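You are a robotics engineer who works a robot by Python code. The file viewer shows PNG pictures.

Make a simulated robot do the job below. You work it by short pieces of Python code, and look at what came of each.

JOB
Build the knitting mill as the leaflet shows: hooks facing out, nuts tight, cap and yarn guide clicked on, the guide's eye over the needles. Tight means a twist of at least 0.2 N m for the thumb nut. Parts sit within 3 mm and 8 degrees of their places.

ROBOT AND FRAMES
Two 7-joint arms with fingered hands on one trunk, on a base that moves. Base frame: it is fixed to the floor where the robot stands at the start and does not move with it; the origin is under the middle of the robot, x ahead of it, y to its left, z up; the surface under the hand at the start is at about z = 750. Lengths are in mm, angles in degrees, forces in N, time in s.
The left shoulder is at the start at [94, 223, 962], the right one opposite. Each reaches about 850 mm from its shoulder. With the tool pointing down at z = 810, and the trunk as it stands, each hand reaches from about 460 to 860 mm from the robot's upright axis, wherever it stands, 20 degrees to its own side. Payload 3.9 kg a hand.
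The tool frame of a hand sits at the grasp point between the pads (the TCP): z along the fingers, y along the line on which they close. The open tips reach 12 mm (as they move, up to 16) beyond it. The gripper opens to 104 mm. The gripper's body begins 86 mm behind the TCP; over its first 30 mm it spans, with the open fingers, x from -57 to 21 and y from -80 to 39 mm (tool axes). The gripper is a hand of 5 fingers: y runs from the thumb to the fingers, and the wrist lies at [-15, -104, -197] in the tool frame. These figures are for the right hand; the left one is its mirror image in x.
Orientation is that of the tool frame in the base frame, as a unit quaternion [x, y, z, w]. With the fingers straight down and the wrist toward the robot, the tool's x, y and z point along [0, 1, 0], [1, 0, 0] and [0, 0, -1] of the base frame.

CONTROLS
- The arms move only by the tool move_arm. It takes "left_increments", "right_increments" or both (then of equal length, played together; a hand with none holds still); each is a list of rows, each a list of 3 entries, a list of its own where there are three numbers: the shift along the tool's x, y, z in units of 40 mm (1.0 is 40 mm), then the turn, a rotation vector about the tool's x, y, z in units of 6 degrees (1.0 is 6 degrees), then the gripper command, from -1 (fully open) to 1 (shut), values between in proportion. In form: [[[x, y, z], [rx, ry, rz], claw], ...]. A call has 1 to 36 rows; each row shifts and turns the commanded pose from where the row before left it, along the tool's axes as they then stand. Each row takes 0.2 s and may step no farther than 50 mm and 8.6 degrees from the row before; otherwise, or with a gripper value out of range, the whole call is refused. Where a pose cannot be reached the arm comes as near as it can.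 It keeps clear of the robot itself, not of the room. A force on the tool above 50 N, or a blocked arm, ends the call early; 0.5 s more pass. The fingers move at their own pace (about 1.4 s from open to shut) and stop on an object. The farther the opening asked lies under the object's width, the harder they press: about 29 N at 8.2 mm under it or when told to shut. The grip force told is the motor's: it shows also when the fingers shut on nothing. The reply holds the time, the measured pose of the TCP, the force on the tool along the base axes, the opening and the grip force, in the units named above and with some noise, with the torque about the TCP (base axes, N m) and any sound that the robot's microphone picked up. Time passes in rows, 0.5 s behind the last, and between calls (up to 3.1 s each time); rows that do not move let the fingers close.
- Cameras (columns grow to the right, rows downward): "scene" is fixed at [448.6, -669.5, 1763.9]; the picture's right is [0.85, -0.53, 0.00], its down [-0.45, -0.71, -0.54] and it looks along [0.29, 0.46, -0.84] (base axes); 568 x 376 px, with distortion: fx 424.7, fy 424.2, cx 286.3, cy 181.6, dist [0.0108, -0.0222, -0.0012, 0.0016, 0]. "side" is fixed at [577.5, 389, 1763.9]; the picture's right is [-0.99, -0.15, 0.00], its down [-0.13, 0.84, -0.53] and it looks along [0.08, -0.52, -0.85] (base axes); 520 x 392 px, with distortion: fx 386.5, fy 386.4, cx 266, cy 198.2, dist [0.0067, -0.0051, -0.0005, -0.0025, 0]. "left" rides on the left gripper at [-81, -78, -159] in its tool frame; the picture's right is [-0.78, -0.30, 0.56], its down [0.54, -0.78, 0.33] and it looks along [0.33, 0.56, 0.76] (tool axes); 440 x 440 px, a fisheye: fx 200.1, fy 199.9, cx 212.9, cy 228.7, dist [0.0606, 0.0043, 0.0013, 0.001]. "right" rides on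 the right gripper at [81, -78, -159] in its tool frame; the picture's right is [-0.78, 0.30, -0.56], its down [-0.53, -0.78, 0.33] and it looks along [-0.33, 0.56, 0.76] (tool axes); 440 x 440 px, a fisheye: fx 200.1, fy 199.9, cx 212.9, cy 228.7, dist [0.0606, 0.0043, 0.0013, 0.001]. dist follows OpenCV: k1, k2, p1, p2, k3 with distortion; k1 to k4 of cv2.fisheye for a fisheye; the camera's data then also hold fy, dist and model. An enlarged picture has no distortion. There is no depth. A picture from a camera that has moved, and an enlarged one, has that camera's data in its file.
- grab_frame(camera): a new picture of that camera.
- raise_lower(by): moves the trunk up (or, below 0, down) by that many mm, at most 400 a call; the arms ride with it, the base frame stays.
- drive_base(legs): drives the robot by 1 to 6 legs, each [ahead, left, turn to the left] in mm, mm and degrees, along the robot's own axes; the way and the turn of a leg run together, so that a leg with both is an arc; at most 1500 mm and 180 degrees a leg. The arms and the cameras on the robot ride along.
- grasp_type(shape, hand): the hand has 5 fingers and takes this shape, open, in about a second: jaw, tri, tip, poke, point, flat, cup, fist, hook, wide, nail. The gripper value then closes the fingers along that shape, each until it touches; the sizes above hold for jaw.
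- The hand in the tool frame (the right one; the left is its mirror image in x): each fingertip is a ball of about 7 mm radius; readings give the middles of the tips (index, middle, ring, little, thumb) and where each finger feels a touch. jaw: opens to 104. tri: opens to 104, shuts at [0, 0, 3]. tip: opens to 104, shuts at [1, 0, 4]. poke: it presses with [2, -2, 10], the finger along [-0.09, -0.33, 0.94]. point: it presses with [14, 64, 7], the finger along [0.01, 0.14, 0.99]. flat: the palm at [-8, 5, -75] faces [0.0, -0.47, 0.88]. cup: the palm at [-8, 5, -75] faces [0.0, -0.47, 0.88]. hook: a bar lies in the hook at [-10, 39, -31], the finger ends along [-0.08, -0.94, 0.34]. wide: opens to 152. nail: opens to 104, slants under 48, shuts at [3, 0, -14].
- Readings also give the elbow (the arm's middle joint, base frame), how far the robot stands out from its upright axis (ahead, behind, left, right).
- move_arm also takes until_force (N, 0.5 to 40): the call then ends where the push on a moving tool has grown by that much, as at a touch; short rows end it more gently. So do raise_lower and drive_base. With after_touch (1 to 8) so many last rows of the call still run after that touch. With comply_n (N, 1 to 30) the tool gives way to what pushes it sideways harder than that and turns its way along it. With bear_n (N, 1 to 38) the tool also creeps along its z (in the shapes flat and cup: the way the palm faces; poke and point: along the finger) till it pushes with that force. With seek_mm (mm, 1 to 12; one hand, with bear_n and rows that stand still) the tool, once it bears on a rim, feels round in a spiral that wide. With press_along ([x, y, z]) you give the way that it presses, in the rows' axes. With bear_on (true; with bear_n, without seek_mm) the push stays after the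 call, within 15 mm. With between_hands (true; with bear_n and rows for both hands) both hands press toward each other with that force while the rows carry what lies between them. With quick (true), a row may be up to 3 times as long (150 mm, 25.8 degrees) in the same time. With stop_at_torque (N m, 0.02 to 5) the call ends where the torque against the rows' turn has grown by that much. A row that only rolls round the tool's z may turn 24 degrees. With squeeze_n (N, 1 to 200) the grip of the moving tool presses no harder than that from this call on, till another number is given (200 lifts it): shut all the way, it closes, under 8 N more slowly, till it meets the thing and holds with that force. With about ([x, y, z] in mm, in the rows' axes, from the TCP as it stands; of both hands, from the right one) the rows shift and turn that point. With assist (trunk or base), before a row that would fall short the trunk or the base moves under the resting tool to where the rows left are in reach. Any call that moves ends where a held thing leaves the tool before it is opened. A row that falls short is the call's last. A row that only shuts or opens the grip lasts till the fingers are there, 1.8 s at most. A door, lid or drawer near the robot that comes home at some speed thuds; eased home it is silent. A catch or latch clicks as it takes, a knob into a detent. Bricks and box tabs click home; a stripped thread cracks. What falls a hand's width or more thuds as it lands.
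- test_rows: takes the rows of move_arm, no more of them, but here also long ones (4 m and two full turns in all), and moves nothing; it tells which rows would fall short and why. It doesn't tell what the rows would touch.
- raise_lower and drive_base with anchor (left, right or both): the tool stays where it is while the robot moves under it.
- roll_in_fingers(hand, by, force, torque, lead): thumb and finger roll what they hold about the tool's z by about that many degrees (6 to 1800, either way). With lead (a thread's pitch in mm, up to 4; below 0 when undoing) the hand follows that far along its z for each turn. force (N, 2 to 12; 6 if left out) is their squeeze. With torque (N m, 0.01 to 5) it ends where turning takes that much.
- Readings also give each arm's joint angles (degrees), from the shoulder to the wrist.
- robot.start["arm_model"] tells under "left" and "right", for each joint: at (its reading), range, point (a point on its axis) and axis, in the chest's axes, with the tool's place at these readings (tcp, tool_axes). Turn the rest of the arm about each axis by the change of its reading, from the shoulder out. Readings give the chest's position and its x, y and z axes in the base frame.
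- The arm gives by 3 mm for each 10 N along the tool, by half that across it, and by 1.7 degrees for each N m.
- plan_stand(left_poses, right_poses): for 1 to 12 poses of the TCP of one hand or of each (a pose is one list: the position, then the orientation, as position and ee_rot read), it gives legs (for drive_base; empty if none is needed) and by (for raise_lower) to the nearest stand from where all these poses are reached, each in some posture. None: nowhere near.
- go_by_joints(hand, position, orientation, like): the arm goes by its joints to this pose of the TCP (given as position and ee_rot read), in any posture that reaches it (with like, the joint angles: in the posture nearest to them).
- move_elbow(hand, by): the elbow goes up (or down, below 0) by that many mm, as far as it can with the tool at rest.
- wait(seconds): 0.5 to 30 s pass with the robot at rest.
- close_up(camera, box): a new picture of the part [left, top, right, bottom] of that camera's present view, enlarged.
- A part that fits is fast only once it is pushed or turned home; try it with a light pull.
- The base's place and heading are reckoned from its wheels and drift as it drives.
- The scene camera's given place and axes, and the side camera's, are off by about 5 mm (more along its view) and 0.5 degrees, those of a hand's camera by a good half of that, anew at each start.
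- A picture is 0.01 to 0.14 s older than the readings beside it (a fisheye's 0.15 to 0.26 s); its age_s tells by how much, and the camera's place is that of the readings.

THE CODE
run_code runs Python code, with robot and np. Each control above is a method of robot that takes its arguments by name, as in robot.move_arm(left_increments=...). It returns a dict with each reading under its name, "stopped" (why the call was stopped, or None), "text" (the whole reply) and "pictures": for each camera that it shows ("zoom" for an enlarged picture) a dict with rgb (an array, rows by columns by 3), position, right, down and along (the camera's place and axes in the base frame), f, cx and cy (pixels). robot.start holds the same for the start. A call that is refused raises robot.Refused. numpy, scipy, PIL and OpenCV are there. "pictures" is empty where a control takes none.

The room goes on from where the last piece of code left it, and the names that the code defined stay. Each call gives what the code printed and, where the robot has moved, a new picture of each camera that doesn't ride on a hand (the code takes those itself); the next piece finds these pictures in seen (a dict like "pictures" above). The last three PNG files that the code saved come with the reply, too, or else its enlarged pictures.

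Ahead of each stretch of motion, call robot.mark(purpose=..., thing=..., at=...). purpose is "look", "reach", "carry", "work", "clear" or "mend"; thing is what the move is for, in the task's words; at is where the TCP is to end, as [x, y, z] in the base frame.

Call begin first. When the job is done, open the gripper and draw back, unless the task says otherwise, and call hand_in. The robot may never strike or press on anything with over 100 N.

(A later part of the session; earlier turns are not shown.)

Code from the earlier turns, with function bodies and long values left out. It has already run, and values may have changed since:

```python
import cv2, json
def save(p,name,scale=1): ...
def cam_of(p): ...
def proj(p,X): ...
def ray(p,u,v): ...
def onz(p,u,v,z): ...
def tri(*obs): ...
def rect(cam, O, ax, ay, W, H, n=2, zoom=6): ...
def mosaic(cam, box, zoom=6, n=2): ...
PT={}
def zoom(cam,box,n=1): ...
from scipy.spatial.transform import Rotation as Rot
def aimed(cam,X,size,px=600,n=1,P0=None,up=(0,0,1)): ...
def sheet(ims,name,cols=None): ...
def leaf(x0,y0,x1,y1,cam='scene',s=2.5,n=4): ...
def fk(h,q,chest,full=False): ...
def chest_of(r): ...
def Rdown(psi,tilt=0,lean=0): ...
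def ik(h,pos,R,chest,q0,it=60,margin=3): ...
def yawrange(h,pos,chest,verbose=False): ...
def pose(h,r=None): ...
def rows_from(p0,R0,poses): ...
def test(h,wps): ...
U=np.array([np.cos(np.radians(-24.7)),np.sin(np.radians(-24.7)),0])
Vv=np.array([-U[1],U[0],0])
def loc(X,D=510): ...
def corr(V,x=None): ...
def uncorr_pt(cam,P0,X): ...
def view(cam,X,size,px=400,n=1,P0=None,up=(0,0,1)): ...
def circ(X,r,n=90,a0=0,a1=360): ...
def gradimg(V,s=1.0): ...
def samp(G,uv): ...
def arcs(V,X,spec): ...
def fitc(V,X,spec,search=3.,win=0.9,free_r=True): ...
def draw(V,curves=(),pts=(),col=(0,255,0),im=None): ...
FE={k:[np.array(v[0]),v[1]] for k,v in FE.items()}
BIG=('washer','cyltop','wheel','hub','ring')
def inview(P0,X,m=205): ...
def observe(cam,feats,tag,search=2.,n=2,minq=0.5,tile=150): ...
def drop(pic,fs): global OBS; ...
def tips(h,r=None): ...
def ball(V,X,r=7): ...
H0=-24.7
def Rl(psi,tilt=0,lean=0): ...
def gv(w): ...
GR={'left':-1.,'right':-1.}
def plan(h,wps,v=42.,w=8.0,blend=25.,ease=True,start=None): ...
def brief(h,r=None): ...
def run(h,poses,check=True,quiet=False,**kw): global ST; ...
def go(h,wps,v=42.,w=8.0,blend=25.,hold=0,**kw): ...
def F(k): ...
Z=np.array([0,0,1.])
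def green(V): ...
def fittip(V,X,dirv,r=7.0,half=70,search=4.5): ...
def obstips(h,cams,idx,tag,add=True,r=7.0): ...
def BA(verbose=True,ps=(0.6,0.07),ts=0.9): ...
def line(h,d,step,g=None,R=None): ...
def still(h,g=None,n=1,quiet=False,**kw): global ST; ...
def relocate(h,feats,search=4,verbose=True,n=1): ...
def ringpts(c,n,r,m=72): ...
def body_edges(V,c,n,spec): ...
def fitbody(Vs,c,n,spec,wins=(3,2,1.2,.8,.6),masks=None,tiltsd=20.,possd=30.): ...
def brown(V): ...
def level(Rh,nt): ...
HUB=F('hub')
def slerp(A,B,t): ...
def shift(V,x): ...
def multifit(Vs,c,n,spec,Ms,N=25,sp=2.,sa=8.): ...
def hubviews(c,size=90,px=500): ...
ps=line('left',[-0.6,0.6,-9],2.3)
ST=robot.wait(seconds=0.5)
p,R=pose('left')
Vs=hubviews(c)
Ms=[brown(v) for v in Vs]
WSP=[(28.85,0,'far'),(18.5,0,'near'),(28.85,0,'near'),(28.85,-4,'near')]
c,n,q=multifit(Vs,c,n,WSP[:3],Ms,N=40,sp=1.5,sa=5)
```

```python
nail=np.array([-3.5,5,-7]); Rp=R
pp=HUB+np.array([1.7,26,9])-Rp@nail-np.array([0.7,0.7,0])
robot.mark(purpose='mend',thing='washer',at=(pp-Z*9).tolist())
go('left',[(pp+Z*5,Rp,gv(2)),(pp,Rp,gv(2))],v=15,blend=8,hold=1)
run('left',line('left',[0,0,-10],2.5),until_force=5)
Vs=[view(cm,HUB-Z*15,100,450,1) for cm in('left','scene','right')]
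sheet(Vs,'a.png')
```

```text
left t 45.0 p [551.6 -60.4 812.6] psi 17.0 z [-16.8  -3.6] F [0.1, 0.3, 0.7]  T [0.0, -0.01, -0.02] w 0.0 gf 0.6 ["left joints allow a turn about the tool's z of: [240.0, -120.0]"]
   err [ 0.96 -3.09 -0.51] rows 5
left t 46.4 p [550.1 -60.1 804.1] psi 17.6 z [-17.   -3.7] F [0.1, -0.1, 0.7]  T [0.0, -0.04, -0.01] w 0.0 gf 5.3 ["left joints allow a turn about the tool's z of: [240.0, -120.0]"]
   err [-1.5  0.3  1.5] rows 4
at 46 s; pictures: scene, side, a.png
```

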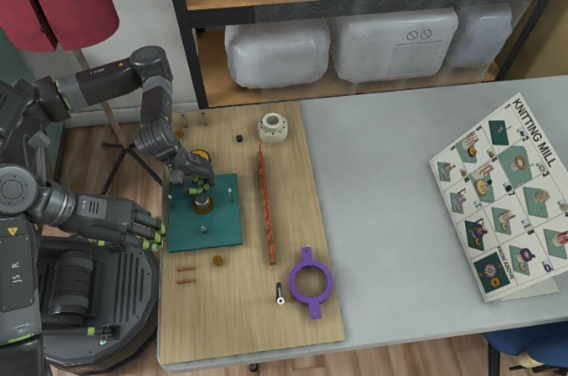

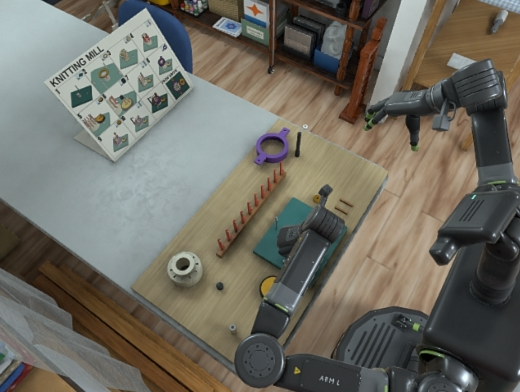

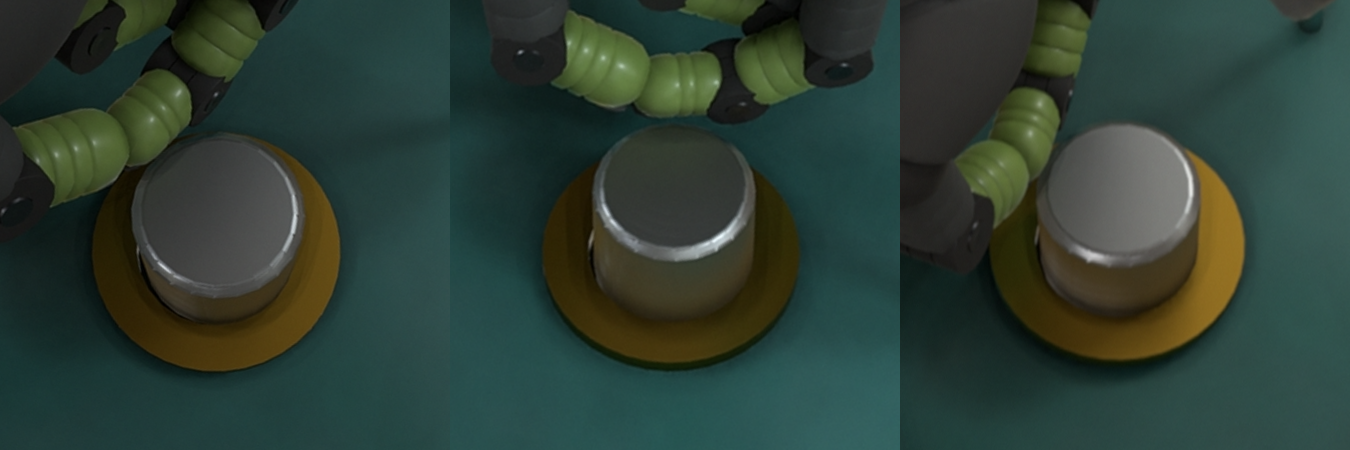

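```python
def ortho(V,O,ax,ay,size,px):
    s=(np.arange(px)-(px-1)/2)*size/px; a,b=np.meshgrid(s,s); X=O+a.reshape(-1,1)*ax+b.reshape(-1,1)*ay
    uv=proj(V,X).reshape(px,px,2); return samp(V['rgb'],uv)
c,n,q=fitbody(Vs[1:],HUB-Z*29,Z,WSP[:1]+WSP[3:],masks=None); print('washer',c-HUB,n*57.3,q)
FE['washer_on']=[c,[(28.85,0,'far')]]
CY=F('cyltop'); Vc=[view(cm,CY-Z*20,110,700,4) for cm in('scene','side')]
c,n,q=fitbody(Vc,CY-Z*20,Z,[(44,0,'near')],wins=(2,1,.6),tiltsd=.01); print('shoulder',c-CY,q)
for v in Vc: print(fitc(v,CY-Z*20,[(44,0,'near'),(29.5,20,'all')],search=0,win=1.5))
def slotfit(Vs,C,phi0=None,free_c=False,use=None,ri=31.,ro=39.6,wd=4.0):
    """fit the slot outlines (dark on light) on the shoulder plane; angles in the base frame"""
    def quad(C,a,ri,ro,wd):
        e=np.array([np.cos(a),np.sin(a),0]); t=np.array([-e[1],e[0],0]); rr=np.linspace(ri+1,ro-1,6); ww=np.linspace(-wd/2+.8,wd/2-.8,3)
        P=[C+e*r+t*s*wd/2 for r in rr for s in(-1,1)]+[C+e*r+t*w for w in ww for r in(ri,ro)]
        N=[t*s for r in rr for s in(-1,1)]+[e*s for w in ww for s in(-1,1)]
        return np.array(P),np.array(N)
    G=[cv2.GaussianBlur(np.log(v['rgb'].astype(np.float32).mean(2)+10),(0,0),1.0) for v in Vs]
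    def score(x):
        s=0
        for v,g in zip(Vs,G):
            az=np.arctan2(*(v['position']-C)[[1,0]])
            for k in range(10):
                a=np.radians(x[0]+36*k)
                if np.cos(a-az)<-0.1 or (use is not None and k not in use): continue
                P,N=quad(C+[x[4],x[5],x[6]],a,x[1],x[2],x[3]); s+=np.minimum(samp(g,proj(v,P+N*.3)[None])-samp(g,proj(v,P-N*.3)[None]),0.35).sum()
        return -s
    if phi0 is None:
        ph=np.arange(0,36,.5); phi0=ph[np.argmin([score([a,ri,ro,wd,0,0,0]) for a in ph])]
    from scipy.optimize import minimize
    x0=np.array([phi0,ri,ro,wd,0,0,0.]); r=minimize(score,x0,method='Powell',options=dict(xtol=.02,ftol=1e-4,direc=np.eye(7)*.3))
    return r.x,r.fun,quad
x,f,quad=slotfit(Vc,CY-Z*20); print(x,f,'local',(x[0]-H0)%36)
sheet([draw(v,[np.vstack([quad(CY-Z*20+x[4:],np.radians(x[0]+36*k),*x[1:4])[0] for k in range(10)])[::2],circ(CY-Z*20,44),circ(CY-Z*56,44)]) for v in Vc],'a.png')
# needles, seen square on
N0=PT['n0']+(F('hub')-PT['hubtop']); N9=PT['n9']+(F('hub')-PT['hubtop'])
V=view('right',N9+Vv*34-Z*40,130,800,4); save(V,'b.png'); Vn=V
```

```text
washer [ -0.48   1.23 -26.99] [-2.52 -2.29 57.2 ] 0.29292091210682836
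shoulder [  0.12  -0.01 -19.69] 0.6859228330996799
(array([847.28,  39.85, 796.12]), [[np.float64(43.769108591410514), 0, 'near'], [np.float64(29.462731457648527), 20, 'all']], 0.687791916301937)
(array([847.31,  39.84, 796.12]), [[np.float64(43.803951093452106), 0, 'near'], [np.float64(29.471478622144033), 20, 'all']], 0.8685775401999732)
[23.32 30.57 37.67  4.52  0.04  0.18  0.13] -52.91264 local 12.023871765108623
at 46 s; pictures: a.png, b.png
```

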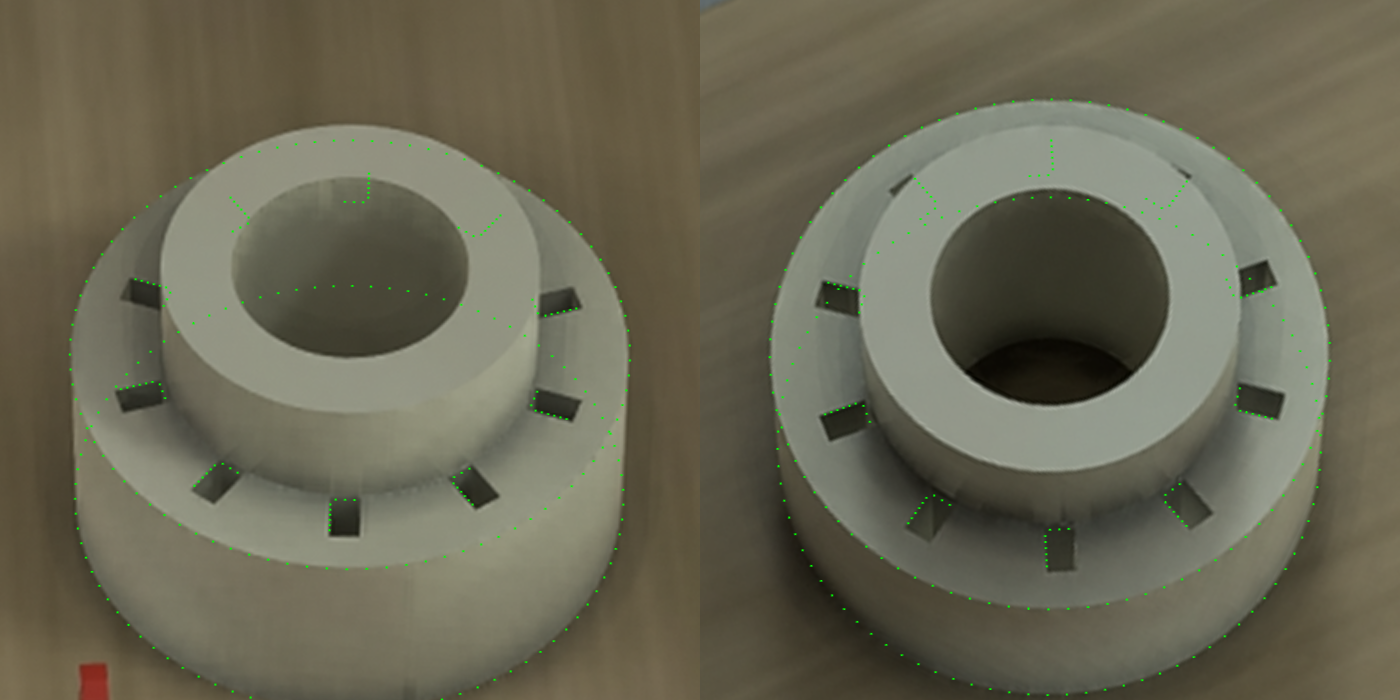

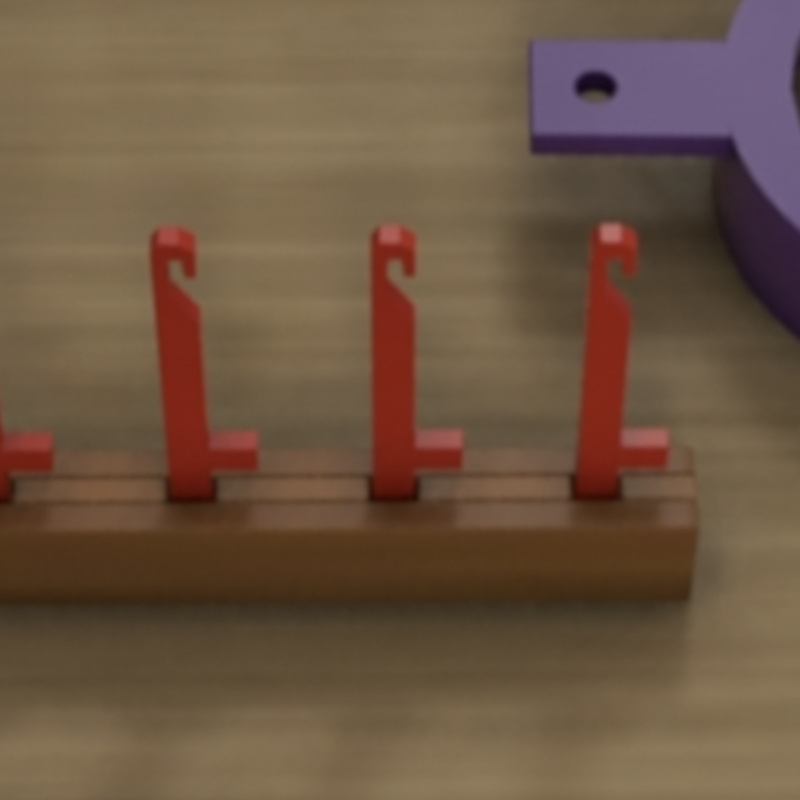

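```python
CMD={h:pose(h) for h in('left','right')}; LOG=[]
_pose=pose
def meas(h,r=None): return _pose(h,r)
def pose(h,r=None):
    return _pose(h,r) if r is not None else (CMD[h][0].copy(),CMD[h][1].copy())
def tips(h,r=None):
    r=r or ST; p,R=meas(h,r); return p+np.array(r[h+'_fingertips'])@R.T
def brief(h,r=None):
    r=r or ST; p,R=meas(h,r); psi=np.degrees(np.arctan2(R[1,1],R[0,1]))-H0
    known=('position','ee_rot','wrist_','gripper_width','finger_force','shape','fingertips','joint angles','elbow','mean force')
    extra=[l.replace("the commanded pose now lies on the row's line, as far along as the tool got",'').replace('the force on the tool changed by as much as was asked','FORCE') for l in r['text'].split('\n') if not (l.startswith(('time','trunk','robot x','stands','chest')) or 'joints allow' in l or (l.startswith(('left_','right_')) and l.split('_',1)[1].startswith(known)))]
    print(h,'t',r['time'],'p',p,'psi %.1f'%psi,'z',np.round(R[:2,2]*57.3,1),'F',r[h+'_wrist_force'],r.get(h+'_mean force',''),'T',r[h+'_wrist_torque'],'w',r[h+'_gripper_width'],'gf',r[h+'_finger_force'],extra)
def after(h,poses,p0,kw):
    pm,Rm=meas(h)
    if ST['stopped'] and "row's line" in ST['text']:
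        Pp=np.array([p0]+[q[0] for q in poses]); best=None
        for i in range(len(poses)):
            d=Pp[i+1]-Pp[i]; L=d@d
            if L<1e-9: continue
            t=np.clip((pm-Pp[i])@d/L,0,1); X=Pp[i]+t*d; e=np.linalg.norm(X-pm)
            if best is None or e<best[0]: best=(e,X,poses[i][1])
        CMD[h]=(best[1],best[2]) if best else (pm,Rm)
    elif ST['stopped'] or any(k in kw for k in('seek_mm','comply_n')): CMD[h]=(pm,Rm)
    elif 'bear_n' in kw:
        pc,Rc=np.array(poses[-1][0]),poses[-1][1]; a=Rc@np.array(kw.get('press_along',[0,0,1.])); CMD[h]=(pc+a*((pm-pc)@a),Rc)
    else: CMD[h]=(np.array(poses[-1][0],float),poses[-1][1]); LOG.append((h,ST['time'],CMD[h][0].copy(),pm-CMD[h][0],np.degrees(Rot.from_matrix(Rm@CMD[h][1].T).as_rotvec())))
def run(h,poses,check=True,quiet=False,**kw):
    global ST
    p0,R0=pose(h); rows=rows_from(p0,R0,poses)
    if check:
        t=robot.test_rows(**{h+'_increments':rows[:36]})['text']
        if 'every row is in reach' not in t: raise RuntimeError(t)
    for i in range(0,len(rows),36):
        ST=robot.move_arm(**{h+'_increments':rows[i:i+36]},**kw); GR[h]=rows[i:i+36][-1][2]
        if ST['stopped']: break
    after(h,poses,p0,kw)
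    if not quiet: brief(h); print('   meas-cmd',meas(h)[0]-CMD[h][0],np.degrees(Rot.from_matrix(meas(h)[1]@CMD[h][1].T).as_rotvec()),'rows',len(rows))
    return ST
def still(h,g=None,n=1,quiet=False,**kw):
    p,R=pose(h); return run(h,[(p,R,GR[h] if g is None else g)]*n,check=False,quiet=quiet,**kw)
def shape(h,s):
    global ST
    ST=robot.grasp_type(shape=s,hand=h); GR[h]=-1.
p,R=pose('left'); Rc=Rl(-10)
robot.mark(purpose='reach',thing='cylinder',at=(CY-Z*7).tolist())
go('left',[(p+Z*70+(CY-p)*[.05,.05,0],slerp(R,Rc,.3),gv(20)),(np.r_[(CY+(p-CY)*.15)[:2],885],Rc,gv(90)),(CY+Z*45,Rc,-1)],blend=40)
shape('left','tri'); brief('left')
ims=observe('left',['cyltop','cap','wheel','pin','stud1','rh1','ring','rh2','axle','nutR'],'d',search=3)
ims+=observe('right',['wheel','pin','stud1','stud2','rh1','ring','rh2','axle','nutR'],'d',search=2.5)
sheet(ims,'a.png',10); x,dT=relocate('left',['cyltop','cap','wheel','pin','stud1','ring'])
```

```text
left t 49.5 p [847.6  37.2 860.1] psi -10.1 z [ 0.1 -0.1] F [0.3, 0.8, -0.1]  T [-0.01, -0.02, 0.02] w 94.7 gf 0.0 []
   meas-cmd [ 0.32 -2.55 -1.02] [-0.1  -0.05 -0.12] rows 10
left t 50.5 p [847.6  37.  860. ] psi -10.1 z [ 0.1 -0.1] F [0.2, -0.2, -0.1]  T [0.0, -0.02, 0.02] w 97.6 gf 0.0 []
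left cyltop [-1.2  0.6] q0.73; cap [-1.4  0.9] q0.93
right wheel [ 1.  -0.4] q0.80; pin [ 1.2 -0.9] q0.65; stud1 [ 0.7 -0.6] q0.55; stud2 [ 0.4 -0.5] q0.81; rh1 [ 1.3 -1.4] q0.82; ring [ 1.2 -1.5] q0.70; rh2 [ 1.3 -1.9] q0.61; axle [ 0.7 -1.4] q0.55; nutR [ 0.6 -0.9] q0.68
reloc ['cyltop', 'cap'] [ 0.96 -0.38 -0.43 -0.08 -0.1   0.03] at TCP [ 1.24 -0.55 -0.25] res 0.1 cam in tool [ -82.7   -78.94 -159.48] [0.33 0.56 0.76]
at 51 s; pictures: scene, side, a.png
```

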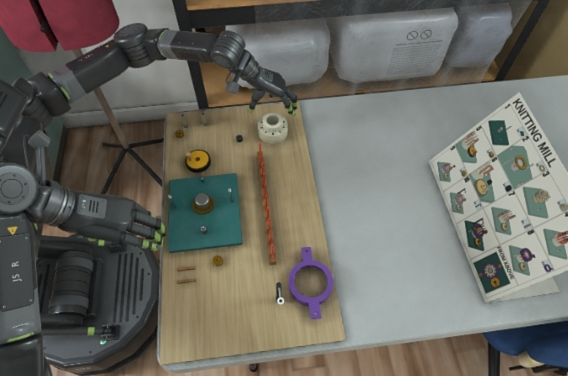

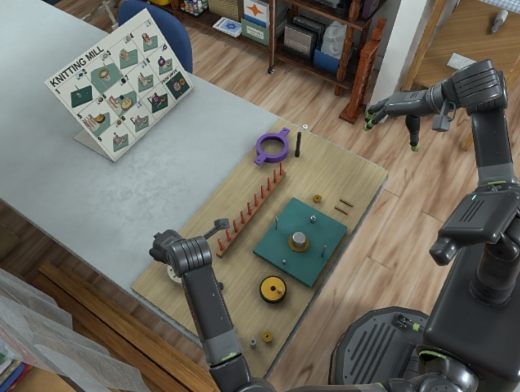

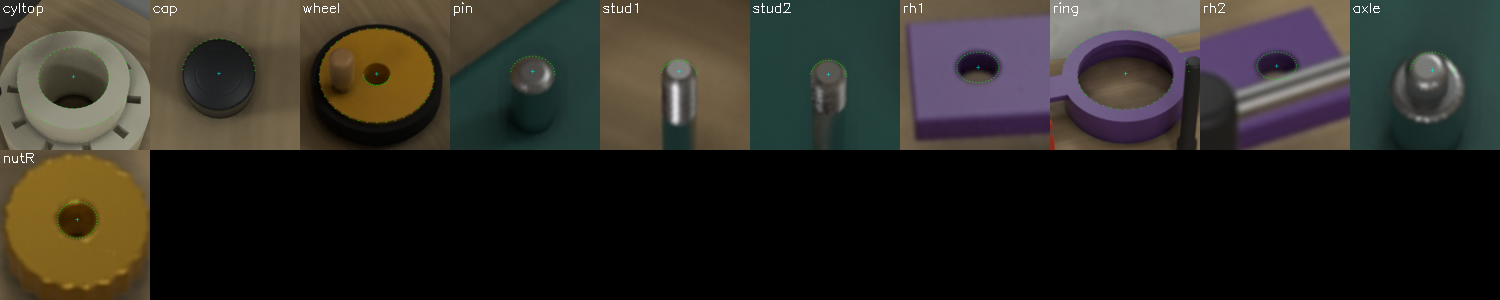

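```python
drop('right_d',['pin','axle','rh2'])
def sync(h,w=0.6):
    pm,Rm=meas(h); p,R=CMD[h]; CMD[h]=(p+w*(pm-p),slerp(R,Rm,w))
sync('left')
go('left',[(CY+Z*15,Rc,gv(78)),(CY-Z*6.5,Rc,gv(70))],v=25,blend=15)
still('left',1.0,1,squeeze_n=16); still('left',1.0,2)
print(ST['left_fingertips'])
Vs=[view(cm,CY-Z*10,120,450,1) for cm in('left','scene')]
print([fitc(v,CY,FE['cyltop'][1],search=2)[0]-CY for v in Vs])
sheet(Vs,'a.png')
```

```text
left t 51.7 p [849.2  39.7 809.1] psi -10.1 z [ 0.1 -0.1] F [0.2, -0.6, 0.1]  T [0.0, 0.03, -0.04] w 68.5 gf 0.1 []
   meas-cmd [ 1.92 -0.05 -0.52] [-0.1  -0.05 -0.12] rows 3
left t 52.9 p [848.9  39.5 809. ] psi -10.1 z [ 0.1 -0.1] F [0.3, 0.1, -0.2] [0.15, -0.03, 0.01] T [0.01, -0.01, 0.01] w 52.9 gf 15.8 ['left_touch: [[-7.8, 29.3, 4.8], [8.3, 29.4, 4.1], -, -, [-1.8, -29.7, 2.9]]']
   meas-cmd [ 1.62 -0.25 -0.62] [-0.1  -0.05 -0.12] rows 1
left t 53.6 p [849.2  39.3 809.1] psi -10.3 z [ 0.1 -0.1] F [0.1, -1.1, 0.0] [-0.04, -0.15, 0.24] T [0.04, 0.02, -0.03] w 51.4 gf 16.1 ['left_touch: [[-6.9, 28.9, 4.0], [7.7, 29.2, 4.1], -, -, [-1.2, -28.6, 2.9]]']
   meas-cmd [ 1.92 -0.45 -0.52] [-0.1  -0.05 -0.27] rows 2
[[-8.9, 33.1, 3.6], [9.2, 32.9, 3.5], [25.2, -5.9, -63.1], [35.9, -6.7, -68.8], [-1.3, -33.7, 2.7]]
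[array([-0.48, -0.76,  0.  ]), array([-0.1 , -0.51, -0.  ])]
at 54 s; pictures: scene, side, a.png
```

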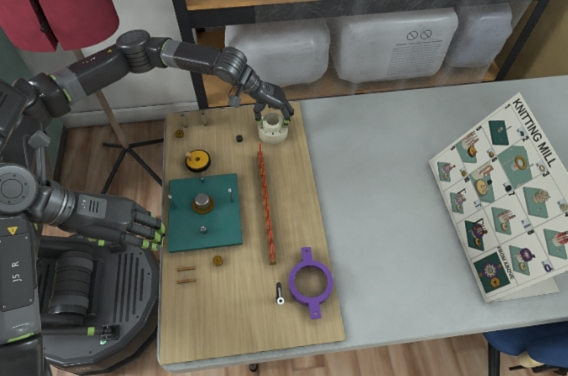

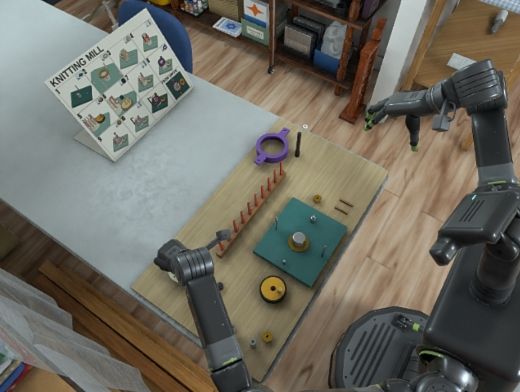

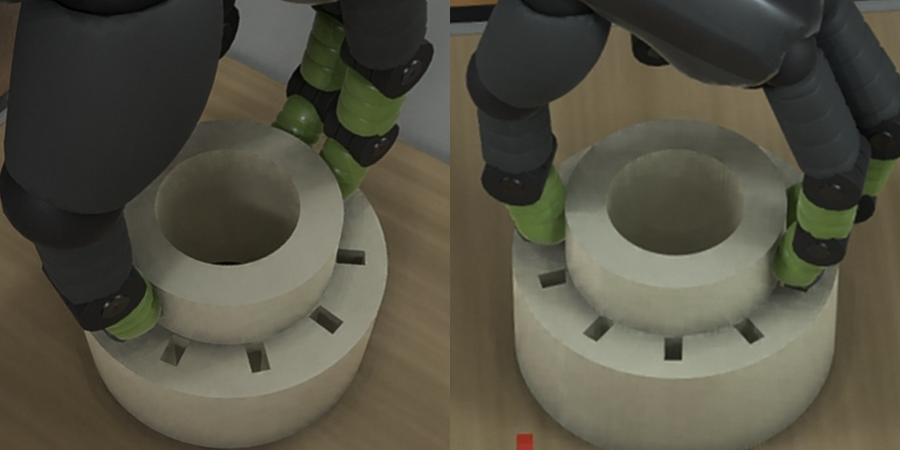

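```python
p,R=pose('left'); Rt=Rl(-4); ct=R.T@(CY+[-.1,-.5,0]-p)
pt=HUB+Z*(56+5)-Rt@ct
robot.mark(purpose='carry',thing='cylinder',at=(pt-Z*33).tolist())
go('left',[(np.r_[p[:2],915],R,None),(np.r_[pt[:2],915],Rt,None),(pt,Rt,None)],v=36,blend=36,hold=2)
p,R=pose('left'); c=p+R@ct
CSP=[(29.47,0,'all'),(18.4,0,'all'),(43.8,-20,'near'),(43.8,-56,'near')]
xr,dr=relocate('right',['stud1','stud2','nutR','ring','wheel','rh1'],search=2.5)
xl,dl=relocate('left',['stud1','stud2','nutR','ring','rh1','rh2','axle'],search=3)
Vs=[shift(view('left',c-Z*30,130,600,2),xl),view('scene',c-Z*30,130,600,2),shift(view('right',c-Z*30,130,600,2),xr)]
c,n,q=fitbody(Vs,c,Z,CSP); print(q,'n',n*57.3,'top-hub',c-HUB,'bottom-hub',c-56*n-HUB)
x,f,quad=slotfit(Vs[:2],c-Z*20,ri=30.5,ro=37.7,wd=4.5); print(x,f,'local',(x[0]-H0)%36)
sheet([draw(v,[body_edges(v,c,n,CSP)[0]]) for v in Vs],'a.png')
```

```text
left t 57.8 p [555.8 -84.1 863.9] psi -4.1 z [-0.2  0. ] F [0.4, -0.1, -1.7] [0.03, -0.22, -2.11] T [-0.02, 0.0, -0.02] w 50.6 gf 16.0 ['left_touch: [[-6.4, 29.4, 3.9], [7.5, 28.4, 4.4], -, -, [-1.4, -28.8, 2.4]]']
   meas-cmd [-0.33  1.67 -0.31] [ 0.04  0.16 -0.12] rows 17
reloc ['stud2', 'nutR', 'ring', 'rh1'] [ 0.84  0.11 -1.15  0.15  0.13  0.06] at TCP [ 0.57  0.57 -1.52] res 0.6 cam in tool [  80.36  -77.41 -160.13] [-0.33  0.56  0.76]
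reloc ['stud2', 'nutR', 'ring', 'rh1', 'rh2', 'axle'] [ 1.81  0.55 -0.45  0.06  0.07  0.05] at TCP [ 1.59  0.81 -0.55] res 0.8 cam in tool [ -80.42  -79.36 -160.79] [0.33 0.55 0.76]
0.4545755707016388 n [ 0.69  0.81 57.29] top-hub [-0.92  2.31 60.64] bottom-hub [-1.6   1.53  4.65]
[30.2  30.19 37.86  4.54 -0.35 -0.3   0.72] -46.786655 local 18.903805180926106
at 58 s; pictures: scene, side, a.png
```

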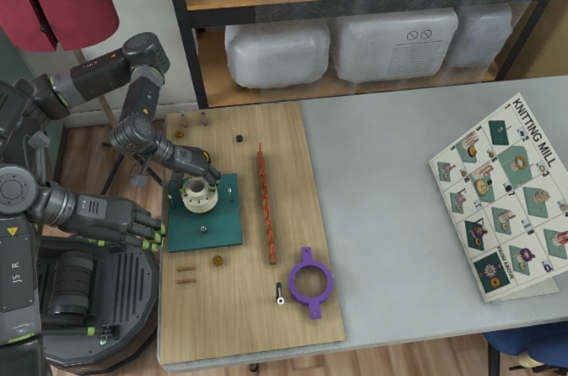

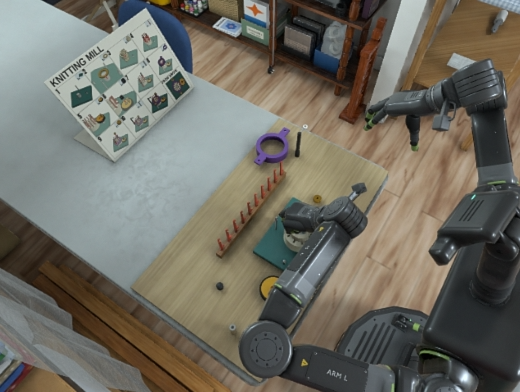

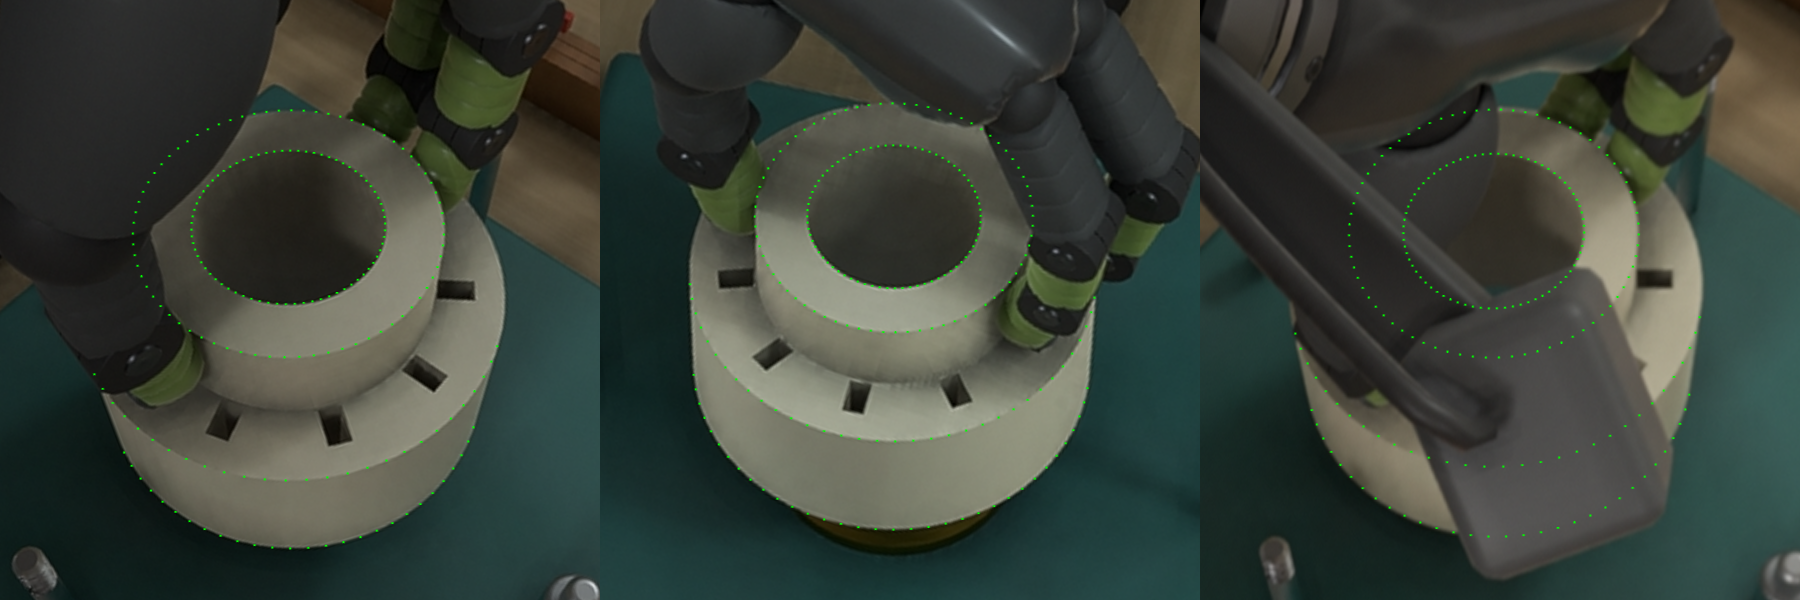

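```python
p,R=pose('left'); R2=Rot.from_rotvec(np.radians([0.4,-0.35,-0.7])).as_matrix()@R
p1=p+[1.1,-1.8,-2]
ps=[(p1,R2,1.)]+[(p1-Z*d,R2,1.) for d in np.arange(3,37,3.)]
run('left',ps,until_force=6)
```

```text
left t 61.1 p [557.6 -87.1 831.6] psi -4.9 z [0.2 0.4] F [-1.7, -0.8, 0.0]  T [-0.01, 0.07, -0.01] w 50.6 gf 16.4 ['left_touch: [[-7.1, 29.1, 4.4], [7.6, 27.5, 4.3], -, -, [-2.3, -29.9, 3.5]]', 'stopped in row 13 (left hand): FORCE; ']
   meas-cmd [0.37 0.47 0.  ] [-0.03  0.17 -0.19] rows 13
at 61 s; pictures: scene, side
```

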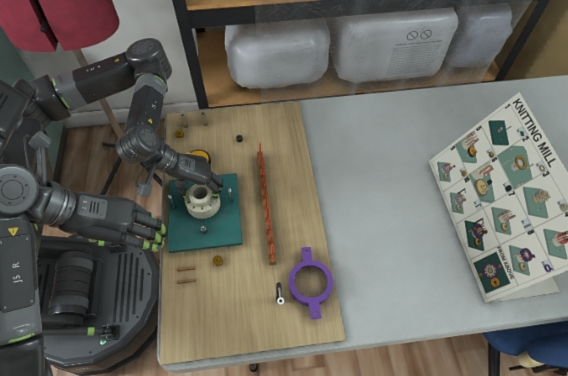

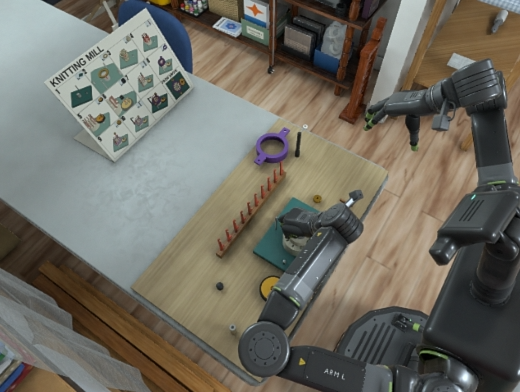

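```python
robot.mark(purpose='clear',thing='cylinder',at=(pose('left')[0]+Z*50).tolist())
p,R=pose('left')
still('left',gv(70),1,quiet=True)
robot.mark(purpose='reach',thing='needle',at=(N0-Z*2).tolist())
go('left',[(p+Z*55,R,gv(76)),(N0+Z*45,Rl(0),gv(100))],blend=30)
sync('left'); shape('left','tip'); brief('left'); print(ST['left_fingertips'])
CT=HUB+Z*28.3
Vs=[view(cm,CT-Z*20,110,700,3) for cm in('scene','side')]
xr,dr=relocate('right',['stud1','stud2','nutR','ring','wheel','rh1'],search=2.5)
Vs.append(shift(view('right',CT-Z*20,110,700,3),xr))
c,n,q=fitbody(Vs,CT,Z,CSP[:3]); print(q,'n',n*57.3,'top-hub',c-HUB,c)
x,f,quad=slotfit([Vs[0],Vs[2]],c-Z*20,ri=30.3,ro=37.8,wd=4.5); print(x,f,'local',(x[0]-H0)%36)
sheet([cv2.resize(draw(v,[body_edges(v,c,n,CSP[:3])[0]]),(450,450),interpolation=cv2.INTER_AREA) for v in Vs],'a.png')
xl,dl=relocate('left',['cap','ring','rh1','rh2','stud1','nutR','axle','pin'],search=2.5)
N1=N0-Vv*33.8*2
V=shift(view('left',N1-Z*40,110,800,4),xl)
sheet([ortho(V,N1-Z*42-U*2,-Vv,-Z,100,800),V['rgb']],'b.png')
```

```text
left t 65.5 p [762.7 -30.6 891.2] psi -0.2 z [-0.1  0.2] F [0.0, -0.9, -0.6]  T [0.0, -0.01, -0.04] w 96.3 gf 0.0 []
   meas-cmd [-0.96  0.7  -0.28] [ 0.19  0.12 -0.21] rows 8
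left t 66.4 p [762.7 -30.6 891. ] psi -0.2 z [-0.1  0.2] F [0.0, 0.7, 0.0]  T [0.0, 0.0, 0.02] w 98.3 gf 0.0 []
[[0.2, 57.8, 3.2], [8.5, -2.5, -46.3], [25.0, -6.8, -54.7], [36.0, -7.6, -62.3], [0.0, -59.3, 2.0]]
reloc ['stud2', 'nutR', 'ring', 'wheel', 'rh1'] [ 0.23  0.55 -0.09 -0.07  0.22 -0.01] at TCP [-0.43  0.35 -0.08] res 0.3 cam in tool [  81.9   -76.48 -159.33] [-0.33  0.56  0.76]
0.7295451930467383 n [ 0.09 -0.07 57.3 ] top-hub [ 0.41  0.58 28.48] [556.49 -85.7  838.19]
[30.43 30.12 37.79  4.53 -0.04  0.07 -0.  ] -72.80087 local 19.130699710829198
reloc ['cap', 'rh1', 'stud1', 'pin'] [ 1.77  0.58 -0.15  0.03  0.1  -0.03] at TCP [ 1.53  0.6  -0.31] res 1.4 cam in tool [ -81.1   -78.61 -159.93] [0.33 0.56 0.76]
at 66 s; pictures: scene, side, a.png, b.png
```

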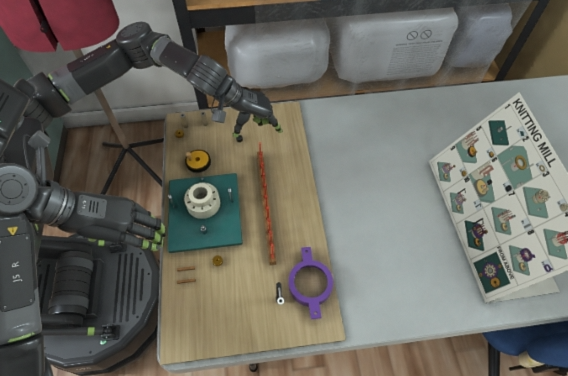

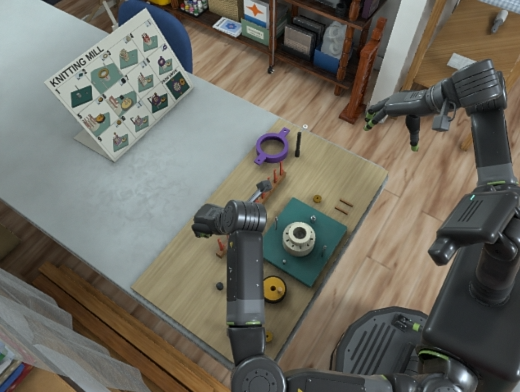

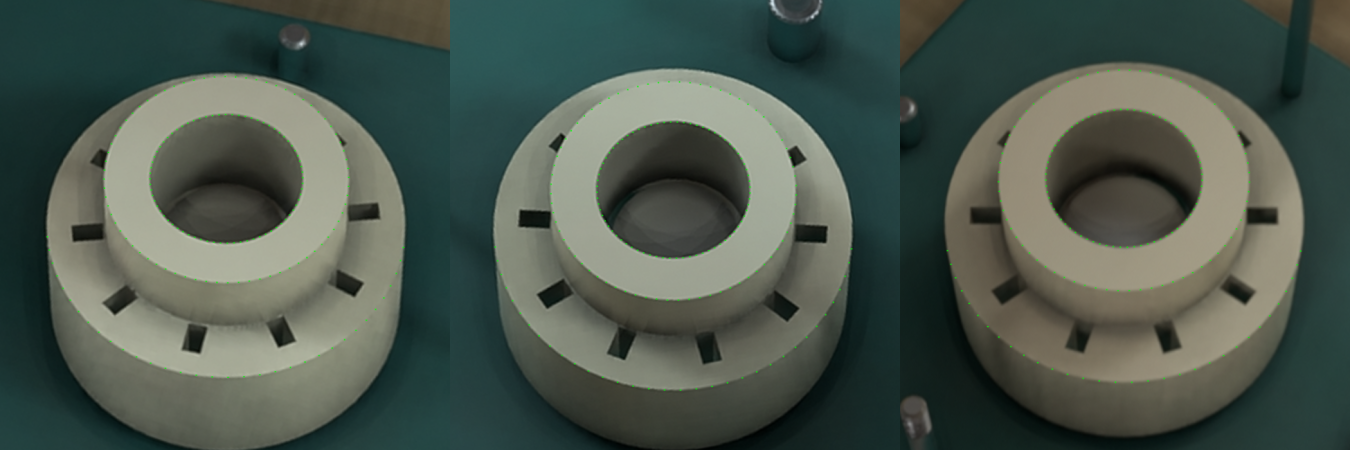

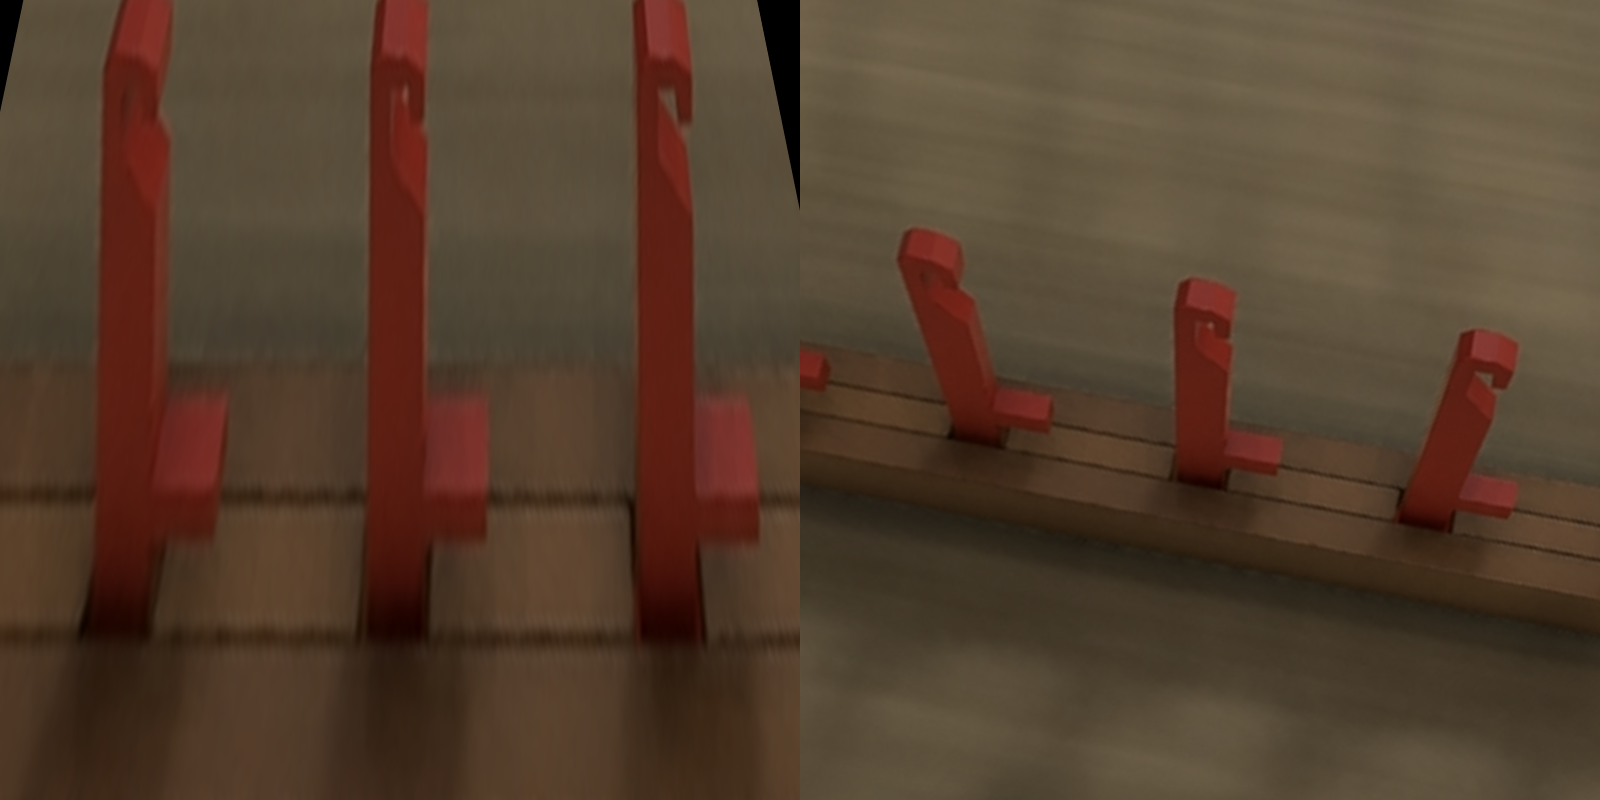

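```python
FE['cylon']=[c.copy(),[(29.47,0,'all'),(18.4,0,'all')]]; BIG=BIG+('cylon',); CT=c.copy(); PHI=x[0]
N8=N9+Vv*33.8
Vr=shift(view('right',N8-Z*40,100,800,6),xr); Vsd=view('side',N8-Z*40,100,800,6); Vsc=view('scene',N8-Z*40,100,800,6)
def grid(im,size,step=10):
    im=im.copy(); px=im.shape[0]
    for s in np.arange(-size/2,size/2+1,step):
        k=int(round((px-1)/2+s*px/size)); cv2.line(im,(0,k),(12,k),(255,255,255),1); cv2.line(im,(k,0),(k,12),(255,255,255),1); cv2.putText(im,'%d'%(-s),(14,k+4),0,.4,(255,255,255),1)
    return im
O=N8.copy(); O[2]=800
print(N8,N0,N9)
sheet([grid(ortho(Vr,O-U*2,-Vv,-Z,100,1000),100)[:,300:700],grid(ortho(Vsd,O-U*2,-Vv,-Z,100,1000),100)[:,300:700],cv2.resize(Vsc['rgb'],(1000,1000))[:,300:700]],'a.png')
```

```text
[ 650.85 -276.99  844.96] [763.66 -31.3  846.48] [ 636.73 -307.7   844.96]
at 66 s; pictures: a.png
```

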